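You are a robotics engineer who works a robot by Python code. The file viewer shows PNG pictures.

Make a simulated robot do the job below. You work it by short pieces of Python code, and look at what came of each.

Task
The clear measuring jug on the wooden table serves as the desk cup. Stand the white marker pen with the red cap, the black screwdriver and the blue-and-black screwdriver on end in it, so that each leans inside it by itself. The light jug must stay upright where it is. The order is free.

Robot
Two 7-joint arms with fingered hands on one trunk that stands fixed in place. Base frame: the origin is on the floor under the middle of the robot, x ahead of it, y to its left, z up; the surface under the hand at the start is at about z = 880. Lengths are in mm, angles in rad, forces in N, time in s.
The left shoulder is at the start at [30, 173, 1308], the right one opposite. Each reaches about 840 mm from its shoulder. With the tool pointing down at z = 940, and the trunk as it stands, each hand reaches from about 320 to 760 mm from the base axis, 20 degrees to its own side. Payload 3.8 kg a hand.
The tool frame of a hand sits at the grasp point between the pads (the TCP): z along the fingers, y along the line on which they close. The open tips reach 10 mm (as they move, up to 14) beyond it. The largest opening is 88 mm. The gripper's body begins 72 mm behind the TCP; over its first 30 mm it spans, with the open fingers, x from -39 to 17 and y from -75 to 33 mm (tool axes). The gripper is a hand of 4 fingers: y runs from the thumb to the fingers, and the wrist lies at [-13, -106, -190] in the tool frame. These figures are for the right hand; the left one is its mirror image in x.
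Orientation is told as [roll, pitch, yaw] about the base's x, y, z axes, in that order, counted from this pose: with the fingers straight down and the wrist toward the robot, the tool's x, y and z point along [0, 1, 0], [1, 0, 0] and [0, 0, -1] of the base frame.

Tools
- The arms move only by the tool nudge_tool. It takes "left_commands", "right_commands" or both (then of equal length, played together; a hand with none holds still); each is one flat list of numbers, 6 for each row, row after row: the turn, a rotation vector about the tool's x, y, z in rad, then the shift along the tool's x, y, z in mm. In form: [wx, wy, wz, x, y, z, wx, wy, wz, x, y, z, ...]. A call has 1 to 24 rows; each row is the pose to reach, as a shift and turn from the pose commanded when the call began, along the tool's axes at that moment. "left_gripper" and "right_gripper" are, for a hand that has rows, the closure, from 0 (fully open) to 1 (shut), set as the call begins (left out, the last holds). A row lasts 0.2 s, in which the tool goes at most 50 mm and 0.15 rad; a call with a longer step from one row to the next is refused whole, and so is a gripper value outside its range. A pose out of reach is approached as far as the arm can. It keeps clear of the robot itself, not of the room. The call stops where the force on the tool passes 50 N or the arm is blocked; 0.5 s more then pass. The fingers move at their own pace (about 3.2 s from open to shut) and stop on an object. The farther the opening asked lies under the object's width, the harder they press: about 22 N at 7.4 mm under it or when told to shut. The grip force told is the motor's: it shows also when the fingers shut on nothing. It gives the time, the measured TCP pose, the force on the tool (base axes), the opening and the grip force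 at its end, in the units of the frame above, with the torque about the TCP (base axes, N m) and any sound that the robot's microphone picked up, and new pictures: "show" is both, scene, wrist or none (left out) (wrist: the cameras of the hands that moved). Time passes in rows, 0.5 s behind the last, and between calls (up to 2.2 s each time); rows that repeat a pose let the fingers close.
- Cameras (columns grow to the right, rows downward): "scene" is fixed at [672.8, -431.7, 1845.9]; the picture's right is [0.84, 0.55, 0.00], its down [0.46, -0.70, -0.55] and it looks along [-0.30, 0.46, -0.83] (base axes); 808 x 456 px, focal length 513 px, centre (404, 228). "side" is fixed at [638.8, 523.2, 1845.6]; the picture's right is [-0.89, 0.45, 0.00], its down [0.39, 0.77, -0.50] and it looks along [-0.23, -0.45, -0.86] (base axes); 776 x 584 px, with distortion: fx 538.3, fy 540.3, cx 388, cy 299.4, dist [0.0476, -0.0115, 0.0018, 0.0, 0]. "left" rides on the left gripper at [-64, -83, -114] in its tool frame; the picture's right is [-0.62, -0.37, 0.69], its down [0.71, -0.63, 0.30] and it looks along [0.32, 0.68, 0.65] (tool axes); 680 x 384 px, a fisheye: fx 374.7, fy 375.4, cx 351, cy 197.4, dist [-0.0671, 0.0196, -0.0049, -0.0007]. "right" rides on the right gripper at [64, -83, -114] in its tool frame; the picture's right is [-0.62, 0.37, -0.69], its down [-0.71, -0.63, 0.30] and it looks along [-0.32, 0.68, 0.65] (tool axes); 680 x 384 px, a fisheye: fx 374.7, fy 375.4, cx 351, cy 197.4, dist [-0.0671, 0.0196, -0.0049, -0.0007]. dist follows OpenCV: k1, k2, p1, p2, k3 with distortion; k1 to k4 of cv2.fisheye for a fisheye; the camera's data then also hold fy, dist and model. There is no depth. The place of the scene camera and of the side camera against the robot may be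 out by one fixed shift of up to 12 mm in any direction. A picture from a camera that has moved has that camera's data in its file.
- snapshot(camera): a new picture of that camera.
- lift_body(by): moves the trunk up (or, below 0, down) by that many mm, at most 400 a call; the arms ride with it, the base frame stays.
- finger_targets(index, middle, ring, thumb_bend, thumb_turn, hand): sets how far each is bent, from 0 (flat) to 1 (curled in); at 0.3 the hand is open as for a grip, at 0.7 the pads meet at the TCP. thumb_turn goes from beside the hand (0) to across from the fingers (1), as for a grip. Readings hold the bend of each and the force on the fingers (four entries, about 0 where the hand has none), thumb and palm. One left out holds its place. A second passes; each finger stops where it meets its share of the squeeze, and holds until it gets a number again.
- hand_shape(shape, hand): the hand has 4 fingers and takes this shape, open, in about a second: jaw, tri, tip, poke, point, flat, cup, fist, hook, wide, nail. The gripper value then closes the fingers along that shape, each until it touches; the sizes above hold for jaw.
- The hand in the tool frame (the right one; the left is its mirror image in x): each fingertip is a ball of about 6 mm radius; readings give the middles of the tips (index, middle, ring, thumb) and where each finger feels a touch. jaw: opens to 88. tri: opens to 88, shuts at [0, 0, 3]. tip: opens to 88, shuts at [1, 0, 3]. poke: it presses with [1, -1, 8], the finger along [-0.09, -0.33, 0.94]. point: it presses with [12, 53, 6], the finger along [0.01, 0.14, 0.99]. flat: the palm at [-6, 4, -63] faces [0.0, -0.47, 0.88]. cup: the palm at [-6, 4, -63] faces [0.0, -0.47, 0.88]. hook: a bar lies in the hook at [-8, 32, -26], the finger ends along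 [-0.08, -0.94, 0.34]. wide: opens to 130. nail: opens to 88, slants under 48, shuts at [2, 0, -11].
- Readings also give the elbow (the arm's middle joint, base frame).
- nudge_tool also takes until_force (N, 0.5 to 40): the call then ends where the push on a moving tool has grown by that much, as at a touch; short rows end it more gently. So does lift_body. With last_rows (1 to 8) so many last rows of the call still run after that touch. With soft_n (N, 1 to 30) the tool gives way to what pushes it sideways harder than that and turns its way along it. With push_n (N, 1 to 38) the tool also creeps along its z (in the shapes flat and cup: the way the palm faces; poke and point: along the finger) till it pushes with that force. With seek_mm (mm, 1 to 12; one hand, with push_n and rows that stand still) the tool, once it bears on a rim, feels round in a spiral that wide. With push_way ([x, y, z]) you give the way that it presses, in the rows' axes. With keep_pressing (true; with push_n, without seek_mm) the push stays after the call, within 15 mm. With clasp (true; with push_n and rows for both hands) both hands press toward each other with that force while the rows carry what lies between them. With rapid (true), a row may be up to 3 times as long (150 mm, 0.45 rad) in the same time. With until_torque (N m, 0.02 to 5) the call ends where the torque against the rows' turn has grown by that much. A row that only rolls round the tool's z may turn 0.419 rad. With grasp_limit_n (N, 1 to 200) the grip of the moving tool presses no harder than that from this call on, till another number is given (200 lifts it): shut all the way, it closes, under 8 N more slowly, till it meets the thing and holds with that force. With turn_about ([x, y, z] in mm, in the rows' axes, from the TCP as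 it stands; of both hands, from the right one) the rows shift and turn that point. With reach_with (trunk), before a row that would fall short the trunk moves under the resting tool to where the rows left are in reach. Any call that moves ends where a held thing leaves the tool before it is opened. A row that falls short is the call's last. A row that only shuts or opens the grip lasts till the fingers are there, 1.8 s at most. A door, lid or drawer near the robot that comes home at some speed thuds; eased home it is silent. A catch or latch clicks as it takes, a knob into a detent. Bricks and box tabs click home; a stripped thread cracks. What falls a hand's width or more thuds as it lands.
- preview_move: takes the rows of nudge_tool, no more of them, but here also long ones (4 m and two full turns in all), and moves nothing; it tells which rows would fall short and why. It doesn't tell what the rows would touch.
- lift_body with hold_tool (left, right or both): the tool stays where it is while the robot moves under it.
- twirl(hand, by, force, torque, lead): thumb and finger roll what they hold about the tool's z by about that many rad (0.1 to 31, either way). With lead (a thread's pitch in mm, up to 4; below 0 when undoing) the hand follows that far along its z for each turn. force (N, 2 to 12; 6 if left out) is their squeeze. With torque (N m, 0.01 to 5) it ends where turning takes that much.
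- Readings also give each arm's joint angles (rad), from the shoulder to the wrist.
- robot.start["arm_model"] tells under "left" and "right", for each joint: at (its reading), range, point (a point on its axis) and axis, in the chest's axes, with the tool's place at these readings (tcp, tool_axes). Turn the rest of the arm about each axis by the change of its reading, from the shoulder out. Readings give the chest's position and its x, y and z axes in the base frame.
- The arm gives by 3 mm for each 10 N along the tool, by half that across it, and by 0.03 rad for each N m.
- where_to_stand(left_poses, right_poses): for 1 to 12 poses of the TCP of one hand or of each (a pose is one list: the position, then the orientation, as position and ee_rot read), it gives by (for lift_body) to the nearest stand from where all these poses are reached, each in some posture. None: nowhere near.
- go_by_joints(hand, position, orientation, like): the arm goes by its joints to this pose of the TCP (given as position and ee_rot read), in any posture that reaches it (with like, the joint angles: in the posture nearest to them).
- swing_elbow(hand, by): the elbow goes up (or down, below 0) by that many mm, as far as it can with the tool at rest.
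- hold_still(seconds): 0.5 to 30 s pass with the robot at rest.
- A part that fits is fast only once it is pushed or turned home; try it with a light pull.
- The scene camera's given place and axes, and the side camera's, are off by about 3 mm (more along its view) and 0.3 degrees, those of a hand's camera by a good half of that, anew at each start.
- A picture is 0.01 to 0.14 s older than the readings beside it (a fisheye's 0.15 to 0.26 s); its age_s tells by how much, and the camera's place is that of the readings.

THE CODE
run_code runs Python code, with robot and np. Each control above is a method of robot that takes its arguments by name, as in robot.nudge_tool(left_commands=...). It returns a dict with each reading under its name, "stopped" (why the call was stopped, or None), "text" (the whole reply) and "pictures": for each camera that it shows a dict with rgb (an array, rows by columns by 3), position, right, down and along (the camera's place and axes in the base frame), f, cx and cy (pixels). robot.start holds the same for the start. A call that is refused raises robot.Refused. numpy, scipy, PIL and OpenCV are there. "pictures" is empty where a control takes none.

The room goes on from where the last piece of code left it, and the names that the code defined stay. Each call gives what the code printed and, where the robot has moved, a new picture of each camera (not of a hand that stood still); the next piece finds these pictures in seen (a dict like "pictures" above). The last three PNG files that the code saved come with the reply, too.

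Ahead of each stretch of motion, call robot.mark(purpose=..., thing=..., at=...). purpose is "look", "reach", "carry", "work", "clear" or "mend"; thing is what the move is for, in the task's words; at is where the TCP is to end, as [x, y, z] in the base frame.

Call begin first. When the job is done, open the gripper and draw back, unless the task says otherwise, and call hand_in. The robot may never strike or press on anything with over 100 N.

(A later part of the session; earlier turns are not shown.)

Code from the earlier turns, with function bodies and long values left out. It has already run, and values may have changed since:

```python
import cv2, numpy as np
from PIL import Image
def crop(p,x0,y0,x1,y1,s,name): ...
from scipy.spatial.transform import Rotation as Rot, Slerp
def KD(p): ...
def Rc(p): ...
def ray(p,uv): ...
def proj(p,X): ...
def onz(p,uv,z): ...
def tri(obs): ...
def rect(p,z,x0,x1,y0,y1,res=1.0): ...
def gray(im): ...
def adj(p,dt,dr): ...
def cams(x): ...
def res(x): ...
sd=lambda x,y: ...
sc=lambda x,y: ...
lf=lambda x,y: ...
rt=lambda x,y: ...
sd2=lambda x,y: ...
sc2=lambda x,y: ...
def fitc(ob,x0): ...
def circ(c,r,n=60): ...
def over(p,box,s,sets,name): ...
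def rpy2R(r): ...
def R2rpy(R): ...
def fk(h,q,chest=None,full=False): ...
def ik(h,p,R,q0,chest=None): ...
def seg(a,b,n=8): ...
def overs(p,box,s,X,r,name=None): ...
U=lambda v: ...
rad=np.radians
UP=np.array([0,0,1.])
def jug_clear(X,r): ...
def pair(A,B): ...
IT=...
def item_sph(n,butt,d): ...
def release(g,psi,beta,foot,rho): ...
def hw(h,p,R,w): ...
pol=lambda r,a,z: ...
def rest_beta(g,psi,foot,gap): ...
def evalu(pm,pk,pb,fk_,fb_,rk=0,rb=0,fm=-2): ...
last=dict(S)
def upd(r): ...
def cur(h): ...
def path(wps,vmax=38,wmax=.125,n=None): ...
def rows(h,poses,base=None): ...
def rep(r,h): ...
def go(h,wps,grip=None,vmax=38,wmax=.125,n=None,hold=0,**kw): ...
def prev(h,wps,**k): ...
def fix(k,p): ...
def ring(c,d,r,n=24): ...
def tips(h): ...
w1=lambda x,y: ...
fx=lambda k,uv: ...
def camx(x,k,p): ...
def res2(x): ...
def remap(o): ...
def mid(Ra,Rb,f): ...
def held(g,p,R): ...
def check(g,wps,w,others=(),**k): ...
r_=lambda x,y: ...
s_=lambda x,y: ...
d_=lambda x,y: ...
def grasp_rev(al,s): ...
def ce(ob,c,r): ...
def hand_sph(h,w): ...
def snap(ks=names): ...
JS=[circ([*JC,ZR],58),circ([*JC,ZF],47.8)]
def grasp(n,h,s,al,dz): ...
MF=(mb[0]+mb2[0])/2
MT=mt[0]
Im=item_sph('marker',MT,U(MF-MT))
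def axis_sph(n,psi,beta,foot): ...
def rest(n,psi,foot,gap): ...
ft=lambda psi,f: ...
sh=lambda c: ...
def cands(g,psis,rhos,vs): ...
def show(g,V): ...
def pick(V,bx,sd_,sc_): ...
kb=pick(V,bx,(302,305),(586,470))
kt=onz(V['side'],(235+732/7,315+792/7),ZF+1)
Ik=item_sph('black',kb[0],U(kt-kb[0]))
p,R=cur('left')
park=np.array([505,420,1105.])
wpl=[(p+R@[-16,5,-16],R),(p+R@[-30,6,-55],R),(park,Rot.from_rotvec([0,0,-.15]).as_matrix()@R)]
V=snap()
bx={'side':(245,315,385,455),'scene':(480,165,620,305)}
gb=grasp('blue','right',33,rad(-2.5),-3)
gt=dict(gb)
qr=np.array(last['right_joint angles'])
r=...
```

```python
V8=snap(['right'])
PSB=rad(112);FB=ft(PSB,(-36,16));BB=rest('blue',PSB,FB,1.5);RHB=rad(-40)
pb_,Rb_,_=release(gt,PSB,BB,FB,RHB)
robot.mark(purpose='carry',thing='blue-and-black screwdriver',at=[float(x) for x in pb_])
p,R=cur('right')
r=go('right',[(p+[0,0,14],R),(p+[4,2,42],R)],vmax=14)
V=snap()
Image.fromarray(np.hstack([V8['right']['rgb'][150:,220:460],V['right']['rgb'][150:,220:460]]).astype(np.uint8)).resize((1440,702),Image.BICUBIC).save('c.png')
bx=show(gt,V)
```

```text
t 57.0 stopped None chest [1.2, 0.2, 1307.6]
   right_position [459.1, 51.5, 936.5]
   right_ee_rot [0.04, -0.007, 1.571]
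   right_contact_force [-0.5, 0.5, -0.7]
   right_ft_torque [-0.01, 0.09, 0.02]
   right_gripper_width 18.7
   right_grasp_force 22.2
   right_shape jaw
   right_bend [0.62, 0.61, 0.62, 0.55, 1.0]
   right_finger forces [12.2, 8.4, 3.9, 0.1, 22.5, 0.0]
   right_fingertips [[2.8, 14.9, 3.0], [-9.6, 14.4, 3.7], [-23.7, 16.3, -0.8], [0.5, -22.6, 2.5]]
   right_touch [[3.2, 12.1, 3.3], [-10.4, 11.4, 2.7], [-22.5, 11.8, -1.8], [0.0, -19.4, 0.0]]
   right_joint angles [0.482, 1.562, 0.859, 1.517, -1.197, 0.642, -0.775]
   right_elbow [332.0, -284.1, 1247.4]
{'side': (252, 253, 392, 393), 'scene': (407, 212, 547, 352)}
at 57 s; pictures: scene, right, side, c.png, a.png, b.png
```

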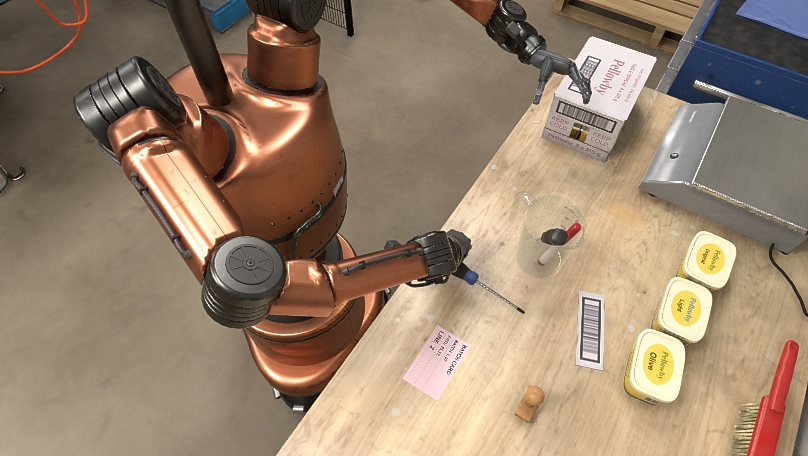

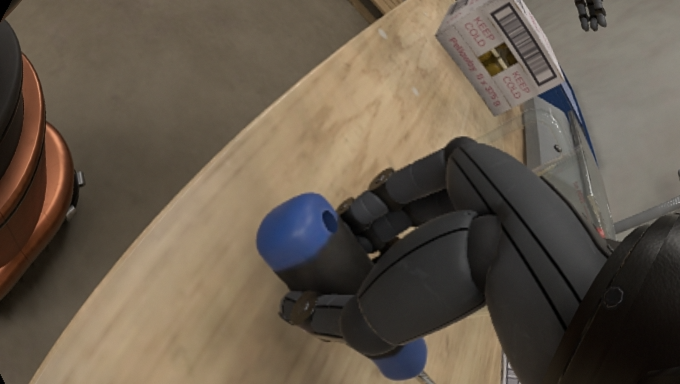

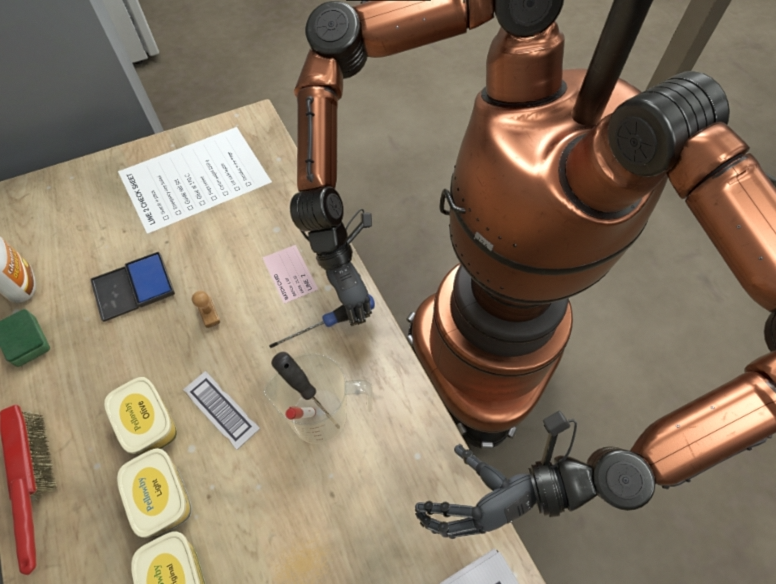

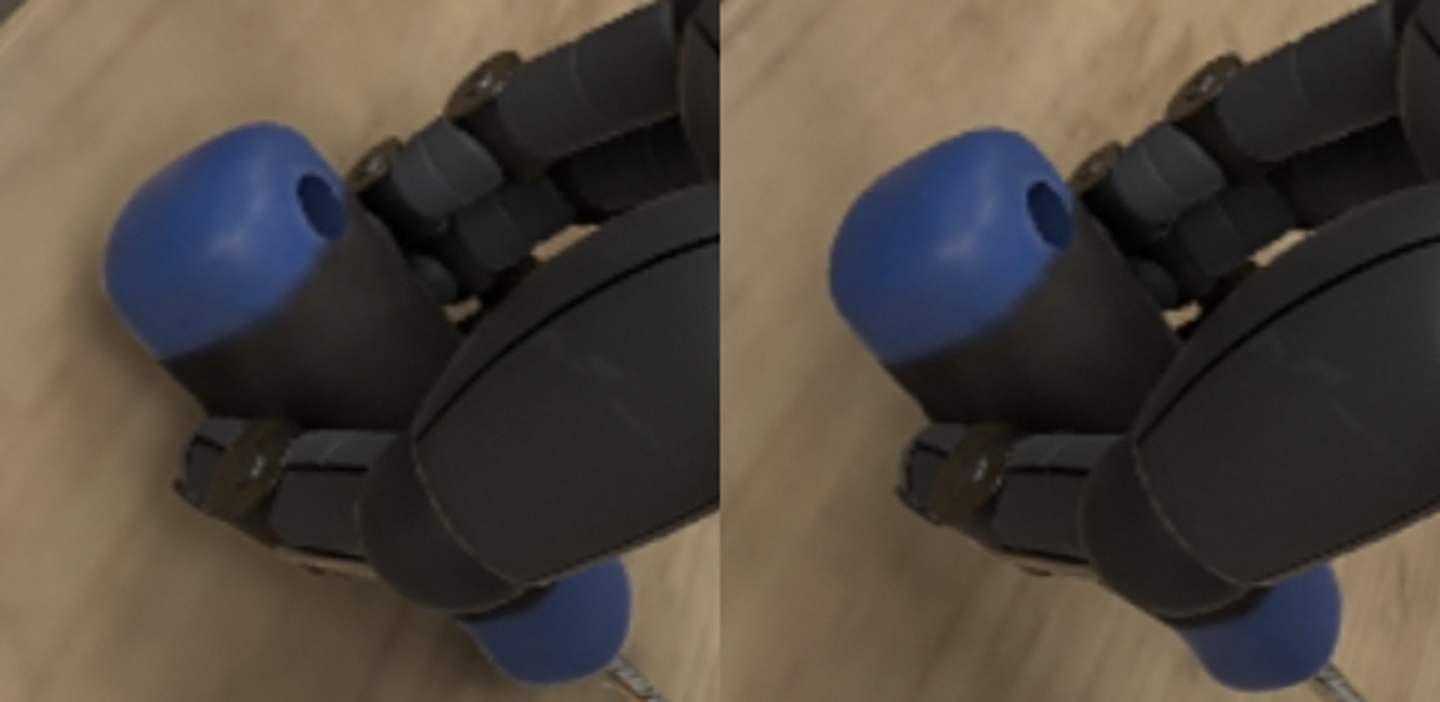

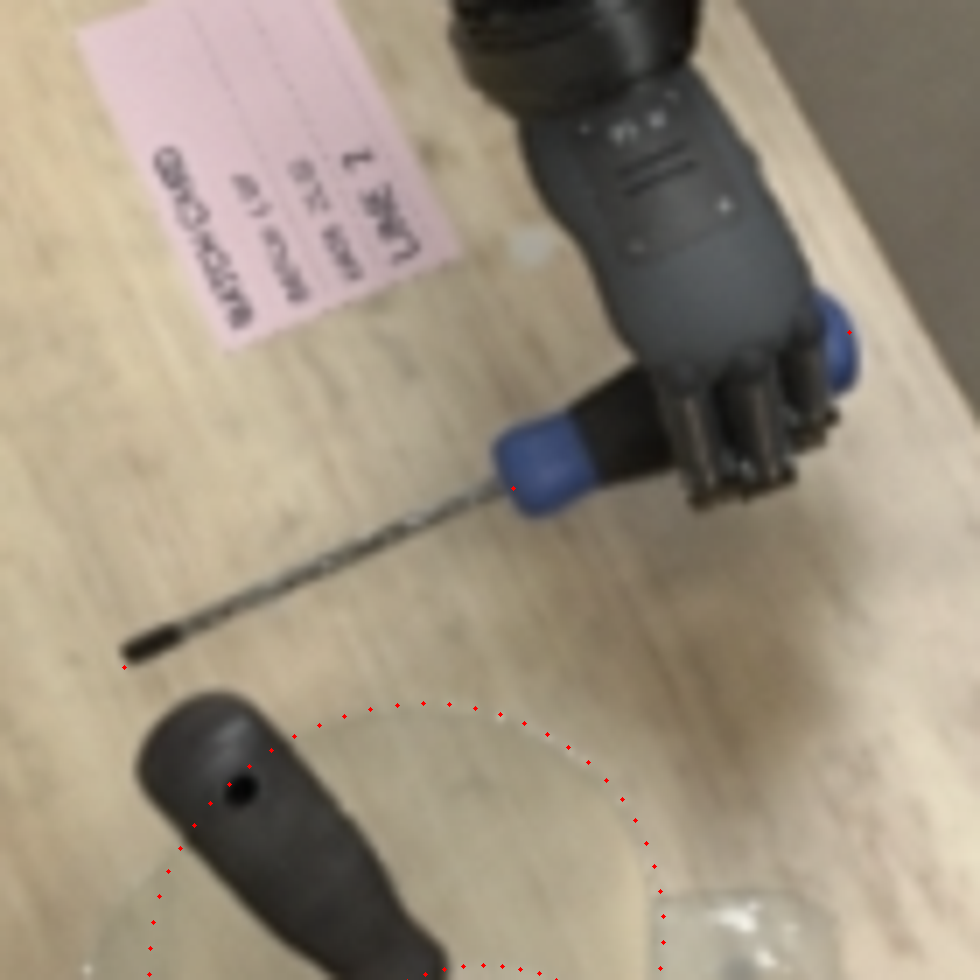

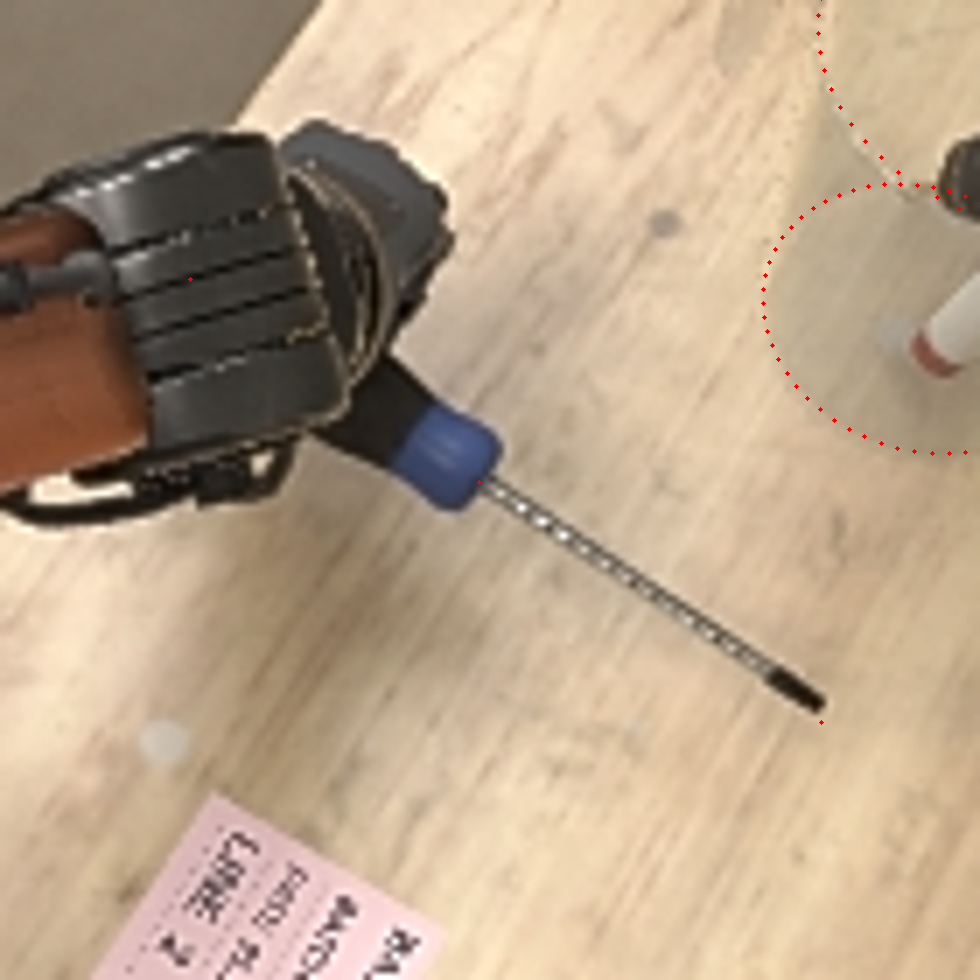

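```python
tp=pick(V,bx,(124,657),(823,706)); nk=pick(V,bx,(508,484),(482,481)); p,R=cur('right'); tt=R.T@(tp[0]-p); print(tp,nk,tt,R.T@(nk[0]-p))
gb['d']=U(tt-np.array([0,-3.2,0.]));gb['b']=tt-IT['blue']['L']*gb['d'];print(gb['b'],gb['d'])
pb_,Rb_,Ib=release(gb,PSB,BB,FB,RHB); lb=np.array([np.cos(PSB),np.sin(PSB),0]); vb=np.cross(UP,lb)
top=pb_+168*UP+42*lb+7*vb
wps=[(np.array([475,75,1070.]),mid(R,Rb_,.22)),(np.array([505,160,1205.]),mid(R,Rb_,.68)),(top,Rb_)]
check(gb,wps+[(pb_+70*UP+18*lb+4*vb,Rb_),(pb_,Rb_)],24,[Im,Ik],vmax=30,wmax=.118); prev('right',wps,vmax=32,wmax=.118)
W=hw('right',pb_,Rb_,48);print(jug_clear(W[:,:3],W[:,3]),pair(W,Ik))
print(robot.preview_move(right_commands=rows('right',wps+[(pb_,Rb_)]))['text'])
```

```text
(array([639.9 ,  42.46, 917.95]), [0.2, 0.2]) (array([529.16,  46.56, 930.02]), [0.1, 0.1]) [-181.39   -9.21   11.24] [-70.26  -5.     3.64]
[33.43 -2.09 -2.07] [-1.   -0.03  0.06]
[460.53  52.82 950.93] low 927 tilt 83 item-jug 97.5 hand-jug 98.9 hands 315 [(np.float64(137.3), np.float64(165.0)), (np.float64(126.8), np.float64(133.5))]
[463.5   56.23 979.7 ] low 951 tilt 82 item-jug 99.3 hand-jug 92.5 hands 304 [(np.float64(148.5), np.float64(171.1)), (np.float64(119.1), np.float64(126.7))]
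[ 466.68   60.71 1008.29] low 975 tilt 80 item-jug 97.9 hand-jug 86.6 hands 295 [(np.float64(158.6), np.float64(176.0)), (np.float64(111.5), np.float64(121.1))]
[ 470.17   66.35 1036.65] low 997 tilt 78 item-jug 93.0 hand-jug 87.7 hands 288 [(np.float64(167.5), np.float64(180.7)), (np.float64(104.3), np.float64(116.6))]
[ 474.14   73.42 1064.61] low 1017 tilt 76 item-jug 91.1 hand-jug 94.4 hands 283 [(np.float64(174.1), np.float64(185.0)), (np.float64(100.0), np.float64(116.3))]
[ 477.83   80.87 1088.27] low 1032 tilt 73 item-jug 93.6 hand-jug 99.9 hands 280 [(np.float64(180.0), np.float64(189.7)), (np.float64(99.9), np.float64(120.0))]
[ 481.18   89.39 1111.38] low 1046 tilt 70 item-jug 98.8 hand-jug 109.3 hands 276 [(np.float64(184.1), np.float64(193.8)), (np.float64(100.8), np.float64(124.6))]
[ 484.49   99.15 1134.04] low 1059 tilt 67 item-jug 105.9 hand-jug 121.5 hands 270 [(np.float64(186.7), np.float64(199.4)), (np.float64(101.9), np.float64(130.7))]
[ 487.93  110.05 1155.25] low 1070 tilt 63 item-jug 111.1 hand-jug 134.7 hands 264 [(np.float64(188.1), np.float64(205.9)), (np.float64(102.5), np.float64(138.7))]
[ 491.64  121.95 1174.  ] low 1079 tilt 59 item-jug 112.0 hand-jug 147.3 hands 257 [(np.float64(187.2), np.float64(212.0)), (np.float64(101.4), np.float64(147.2))]
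[ 495.79  134.74 1189.29] low 1084 tilt 56 item-jug 109.1 hand-jug 157.7 hands 251 [(np.float64(183.4), np.float64(216.5)), (np.float64(97.4), np.float64(154.5))]
[ 500.53  148.31 1200.13] low 1085 tilt 52 item-jug 101.1 hand-jug 164.6 hands 243 [(np.float64(175.7), np.float64(218.1)), (np.float64(89.9), np.float64(159.3))]
[ 506.08  162.68 1205.59] low 1081 tilt 48 item-jug 87.8 hand-jug 166.8 hands 234 [(np.float64(163.7), np.float64(215.7)), (np.float64(78.3), np.float64(160.3))]
[ 514.63  183.21 1208.76] low 1075 tilt 43 item-jug 67.9 hand-jug 167.0 hands 220 [(np.float64(143.9), np.float64(209.4)), (np.float64(60.0), np.float64(159.8))]
[ 525.83  208.77 1211.47] low 1069 tilt 39 item-jug 46.9 hand-jug 167.8 hands 204 [(np.float64(119.1), np.float64(202.8)), (np.float64(39.8), np.float64(161.3))]
[ 537.78  234.11 1213.59] low 1064 tilt 35 item-jug 37.0 hand-jug 168.4 hands 189 [(np.float64(95.4), np.float64(198.3)), (np.float64(29.4), np.float64(165.7))]
[ 548.57  254.02 1215.  ] low 1058 tilt 31 item-jug 41.2 hand-jug 168.2 hands 177 [(np.float64(78.5), np.float64(196.1)), (np.float64(34.8), np.float64(169.2))]
[ 556.3   263.26 1215.58] low 1052 tilt 26 item-jug 40.3 hand-jug 167.2 hands 174 [(np.float64(71.5), np.float64(194.2)), (np.float64(43.4), np.float64(168.2))]
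[ 562.2   258.27 1191.72] low 1028 tilt 26 item-jug 33.2 hand-jug 143.0 hands 166 [(np.float64(57.3), np.float64(169.1)), (np.float64(26.3), np.float64(143.4))]
[ 564.58  252.15 1163.35] low 999 tilt 26 item-jug 30.3 hand-jug 114.9 hands 159 [(np.float64(48.3), np.float64(141.3)), (np.float64(12.0), np.float64(115.8))]
[ 566.88  246.03 1134.97] low 971 tilt 26 item-jug 25.6 hand-jug 87.5 hands 157 [(np.float64(40.3), np.float64(114.1)), (np.float64(4.5), np.float64(89.0))]
[ 570.26  239.92 1106.71] low 943 tilt 26 item-jug 17.4 hand-jug 61.6 hands 158 [(np.float64(31.2), np.float64(87.5)), (np.float64(5.4), np.float64(63.2))]
[ 574.37  233.81 1078.53] low 914 tilt 26 item-jug 8.4 hand-jug 38.6 hands 163 [(np.float64(22.4), np.float64(62.3)), (np.float64(7.3), np.float64(39.6))]
[ 577.65  229.23 1057.43] low 893 tilt 26 item-jug 3.1 hand-jug 16.8 hands 170 [(np.float64(17.3), np.float64(45.4)), (np.float64(8.0), np.float64(24.2))]
[ 579.22  227.09 1047.59] low 883 tilt 26 item-jug 1.5 hand-jug 6.7 hands 174 [(np.float64(15.6), np.float64(38.8)), (np.float64(7.2), np.float64(17.0))]
19
every row is in reach
right fingertips at the last pose, as now bent (base frame): [[572.0, 265.0, 1220.0], [574.0, 259.0, 1209.0], [576.0, 250.0, 1199.0], [538.0, 271.0, 1207.0]]
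8.257699529897405 13.54844712047656
every row is in reach
right fingertips at the last pose, as now bent (base frame): [[593.0, 228.0, 1052.0], [596.0, 223.0, 1041.0], [598.0, 214.0, 1031.0], [559.0, 235.0, 1039.0]]
at 57 s; pictures: scene, side
```

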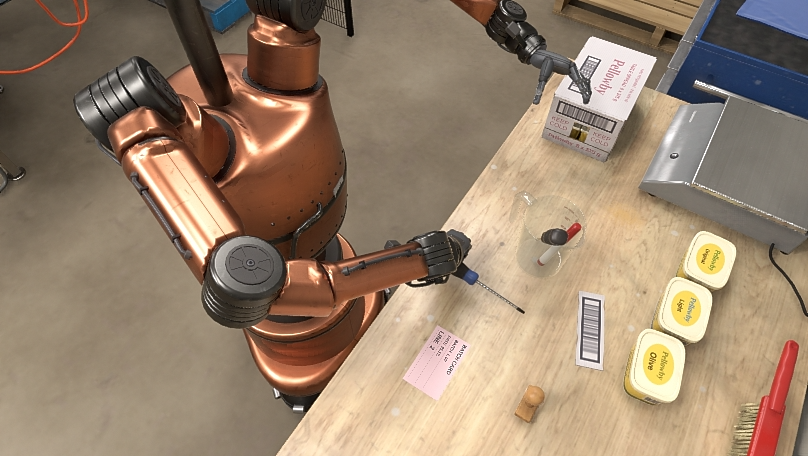

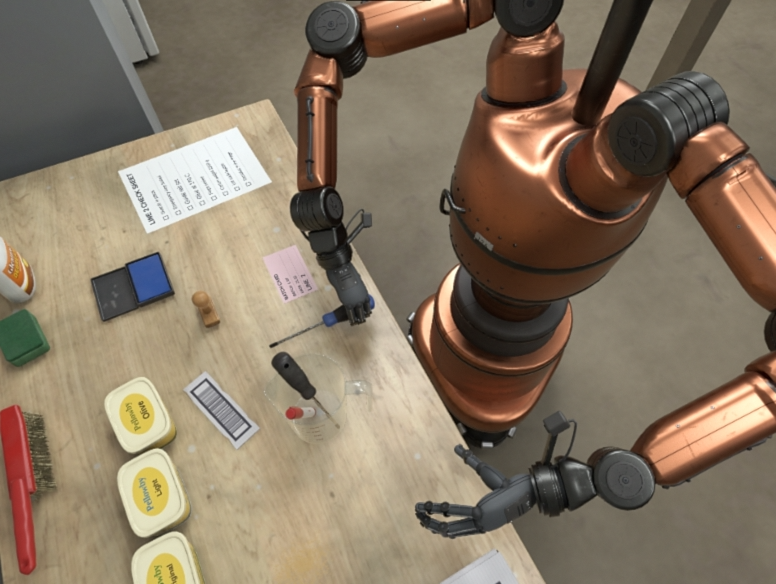

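```python
wps[-1]=(pb_+166*UP+52*lb+8*vb,Rb_)
robot.mark(purpose='carry',thing='blue-and-black screwdriver',at=[float(x) for x in pb_])
r=go('right',wps,vmax=30,wmax=.112)
V=snap();bx=show(gb,V)
p,R=cur('right');over(V['left'],(440,80,680,384),3,[np.array([p+R@gb['b'],p+R@tt])]+JS,'c.png')
```

```text
t 61.4 stopped None chest [1.2, 0.3, 1307.0]
   right_position [552.0, 272.4, 1210.8]
   right_ee_rot [1.149, -0.317, -0.247]
   right_contact_force [-0.9, -0.1, 0.3]
   right_ft_torque [0.02, 0.01, -0.02]
   right_gripper_width 18.7
   right_grasp_force 22.2
   right_shape jaw
   right_bend [0.63, 0.62, 0.61, 0.55, 1.0]
   right_finger forces [12.1, 7.3, 3.5, 0.0, 21.3, 0.0]
   right_fingertips [[5.8, 12.7, 3.0], [-7.5, 14.8, 3.9], [-24.0, 16.1, 0.4], [-0.2, -22.9, 1.9]]
   right_touch [[5.8, 11.3, 2.7], [-7.9, 10.5, 2.5], [-22.2, 12.9, -1.1], [-0.4, -19.6, 0.0]]
   right_joint angles [-0.209, 1.258, 0.567, 1.642, 0.08, -0.96, 0.169]
   right_elbow [336.4, -117.0, 1404.2]
{'side': (276, 301, 416, 441), 'scene': (488, 78, 628, 218)}
at 61 s; pictures: scene, right, side, a.png, b.png, c.png
```

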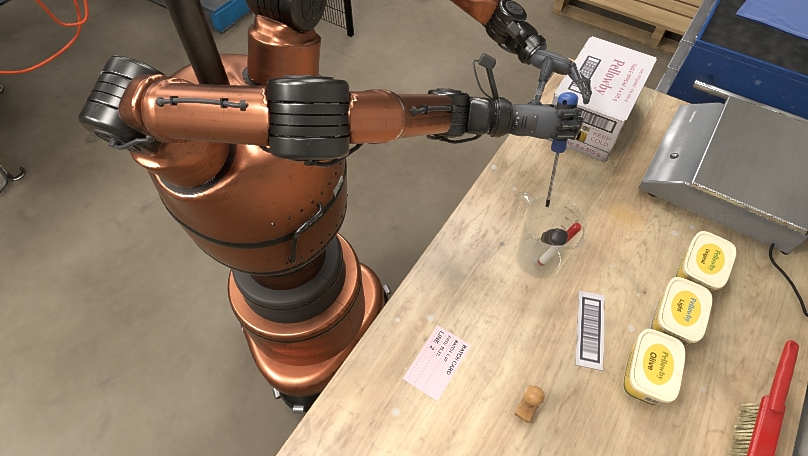

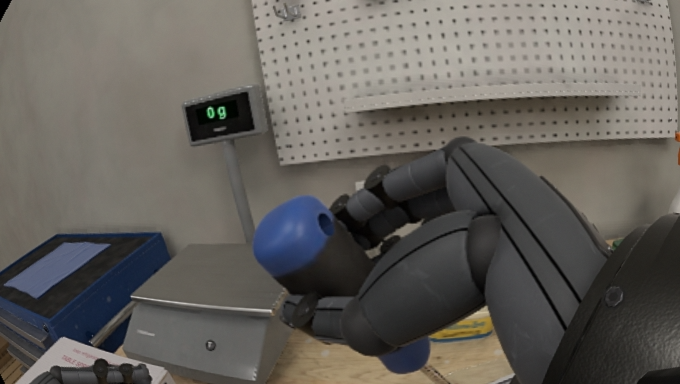

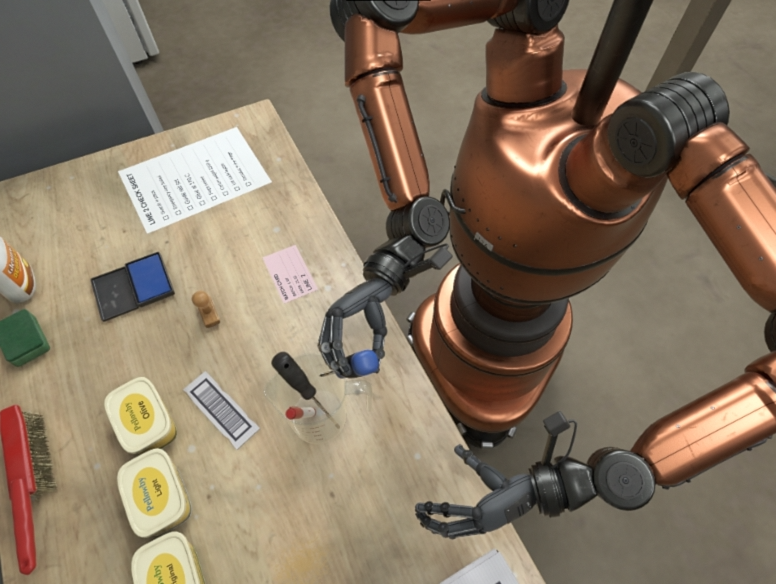

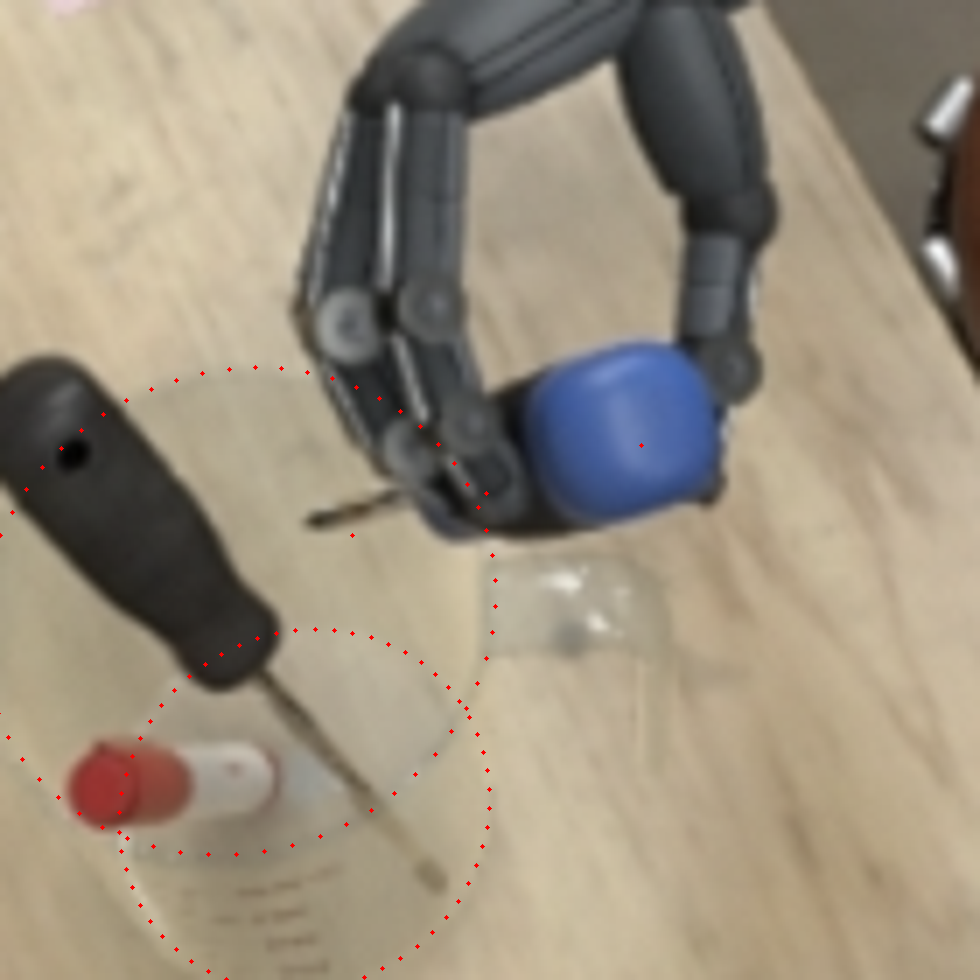

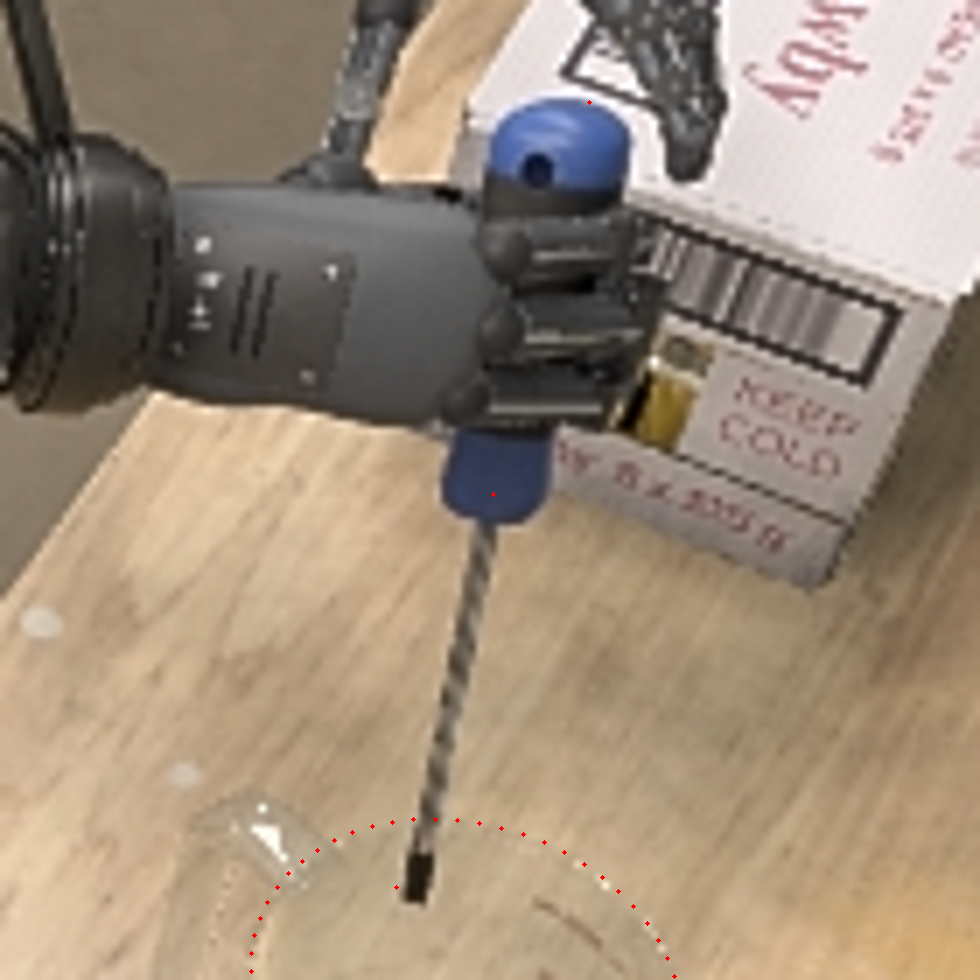

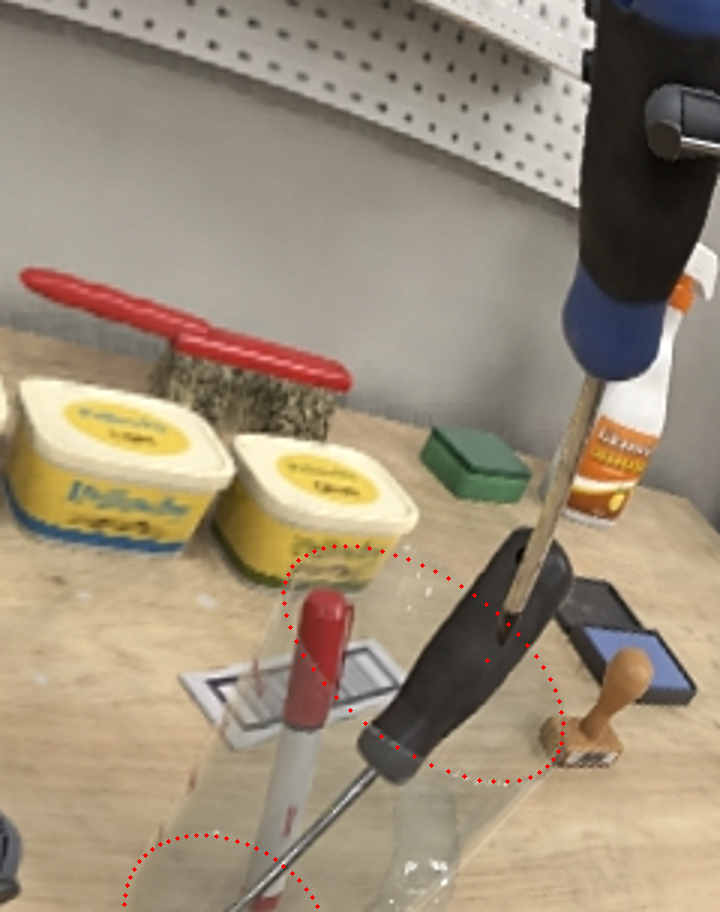

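```python
tp=pick(V,bx,(310,522),(415,902)); bt=pick(V,bx,(636,430),(567,106)); print(tp,bt,np.linalg.norm(tp[0]-bt[0]))
p,R=cur('right');tt=R.T@(tp[0]-p);print(tt,R.T@(bt[0]-p))
gb['d']=R.T@U(tp[0]-bt[0]);gb['b']=tt-IT['blue']['L']*gb['d'];print(gb['b'],gb['d'])
IT['blue']['prof']=[(15,17),(57,17),(82,14),(94,14),(95,3.3),(212,3.3)]
FB=ft(PSB,(-35,16));BB=rest('blue',PSB,FB,1.5)
pb_,Rb_,Ib=release(gb,PSB,BB,FB,RHB)
wps=[(pb_+95*UP+34*lb+7*vb,Rb_),(pb_+14*UP+3*lb,Rb_)]
check(gb,wps,24,[Im,Ik],vmax=20);W=hw('right',pb_,Rb_,48);print(jug_clear(W[:,:3],W[:,3]),pair(W,Ik))
print(robot.preview_move(right_commands=rows('right',wps+[(pb_,Rb_)]))['text'])
```

```text
(array([ 586.5 ,  194.12, 1050.99]), [0.4, 0.4]) (array([ 541.07,  283.24, 1239.13]), [1.9, 1.9]) 213.07985403883987
[-181.12    0.15    7.32] [31.53 -3.76 -5.55]
[33.8  -3.8  -5.69] [-1.    0.02  0.06]
[ 552.97  270.95 1201.75] low 1042 tilt 28 item-jug 35.9 hand-jug 153.5 hands 159 [(np.float64(63.6), np.float64(183.9)), (np.float64(39.4), np.float64(160.0))]
[ 555.16  267.7  1183.74] low 1023 tilt 27 item-jug 29.9 hand-jug 134.9 hands 152 [(np.float64(56.6), np.float64(165.9)), (np.float64(29.5), np.float64(142.2))]
[ 557.66  264.01 1165.86] low 1004 tilt 26 item-jug 25.4 hand-jug 116.4 hands 148 [(np.float64(51.4), np.float64(148.1)), (np.float64(21.7), np.float64(124.6))]
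[ 560.45  259.93 1148.1 ] low 985 tilt 25 item-jug 21.4 hand-jug 98.2 hands 146 [(np.float64(46.0), np.float64(130.3)), (np.float64(13.5), np.float64(107.2))]
[ 563.51  255.46 1130.49] low 967 tilt 25 item-jug 19.2 hand-jug 80.5 hands 147 [(np.float64(40.4), np.float64(112.8)), (np.float64(9.7), np.float64(90.2))]
[ 566.94  250.49 1113.08] low 950 tilt 25 item-jug 18.2 hand-jug 63.8 hands 150 [(np.float64(33.5), np.float64(95.6)), (np.float64(9.7), np.float64(73.6))]
[ 570.72  245.04 1095.88] low 933 tilt 25 item-jug 8.8 hand-jug 48.5 hands 154 [(np.float64(27.0), np.float64(78.7)), (np.float64(9.5), np.float64(57.4))]
[ 574.82  239.14 1078.91] low 916 tilt 25 item-jug 7.0 hand-jug 36.1 hands 160 [(np.float64(21.3), np.float64(62.4)), (np.float64(9.0), np.float64(42.0))]
[ 578.08  234.46 1066.32] low 903 tilt 25 item-jug 5.6 hand-jug 27.3 hands 166 [(np.float64(18.0), np.float64(50.9)), (np.float64(8.1), np.float64(30.8))]
[ 579.66  232.19 1060.49] low 897 tilt 25 item-jug 5.0 hand-jug 21.0 hands 169 [(np.float64(17.1), np.float64(45.8)), (np.float64(7.5), np.float64(25.5))]
9.29183652630256 12.511544940200977
every row is in reach
right fingertips at the last pose, as now bent (base frame): [[594.0, 232.0, 1055.0], [597.0, 227.0, 1043.0], [598.0, 216.0, 1030.0], [560.0, 238.0, 1041.0]]
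at 61 s; pictures: scene, side
```

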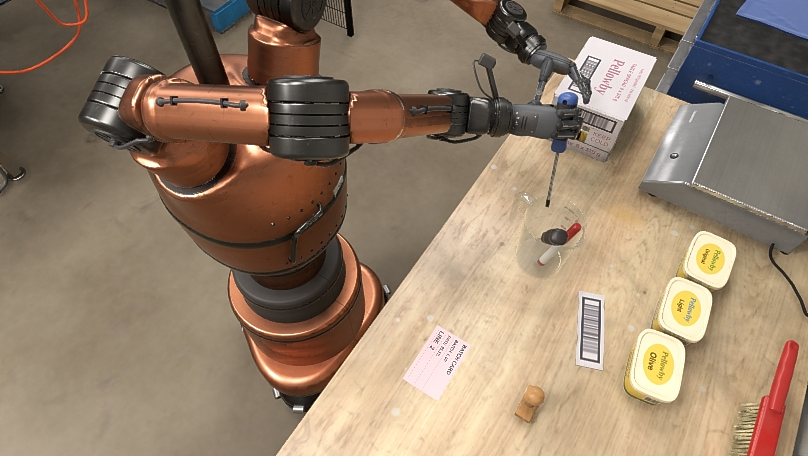

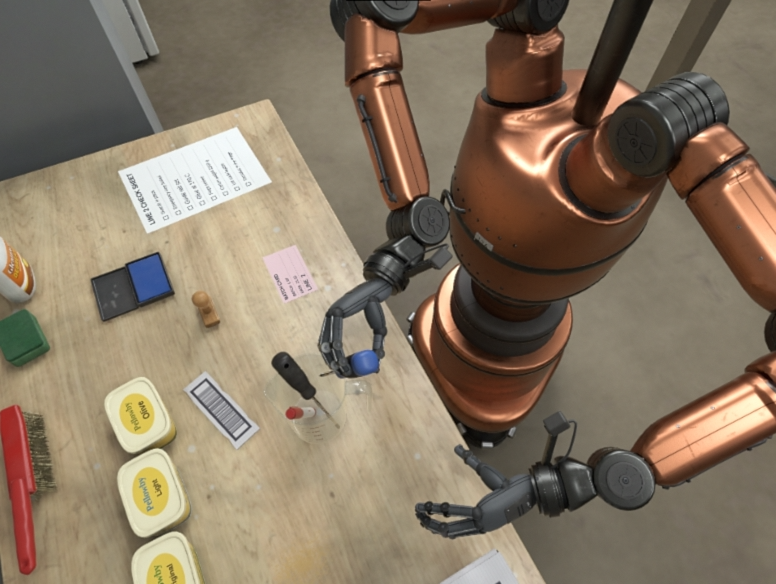

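```python
wps=[(pb_+95*UP+31*lb+7*vb,Rb_),(pb_+14*UP+2*lb,Rb_)]
robot.mark(purpose='carry',thing='blue-and-black screwdriver',at=[float(x) for x in pb_])
r=go('right',wps,vmax=18)
V=snap();bx=show(gb,V)
p,R=cur('right');over(V['left'],(440,160,680,384),4,[np.array([p+R@gb['b'],p+R@tt])]+JS,'c.png')
I=held(gb,p,R);print(p+R@tt,jug_clear(I[:48,:3],I[:48,3]),pair(I,Ik))
```

```text
t 63.9 stopped None chest [1.2, 0.3, 1307.0]
   right_position [580.9, 233.5, 1062.2]
   right_ee_rot [1.173, -0.252, -0.272]
   right_contact_force [-0.4, -0.2, -0.6]
   right_ft_torque [0.01, 0.03, -0.01]
   right_gripper_width 18.9
   right_grasp_force 21.9
   right_shape jaw
   right_bend [0.63, 0.62, 0.62, 0.55, 1.0]
   right_finger forces [12.2, 7.9, 3.7, 0.0, 21.8, 0.0]
   right_fingertips [[4.2, 14.3, 3.0], [-8.3, 13.9, 4.0], [-24.3, 14.2, 0.4], [-0.2, -22.9, 1.9]]
   right_touch [[3.9, 10.7, 1.9], [-8.4, 11.5, 3.6], [-23.6, 12.0, -1.3], [0.5, -21.2, -0.5]]
   right_joint angles [-0.077, 1.569, 0.464, 1.428, -0.244, -0.951, 0.375]
   right_elbow [353.0, -125.8, 1291.7]
{'side': (256, 322, 396, 462), 'scene': (474, 148, 614, 288)}
[604.79 161.01 897.79] 5.603686781619249 5.8709519861998025
at 64 s; pictures: scene, right, side, a.png, b.png, c.png
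```

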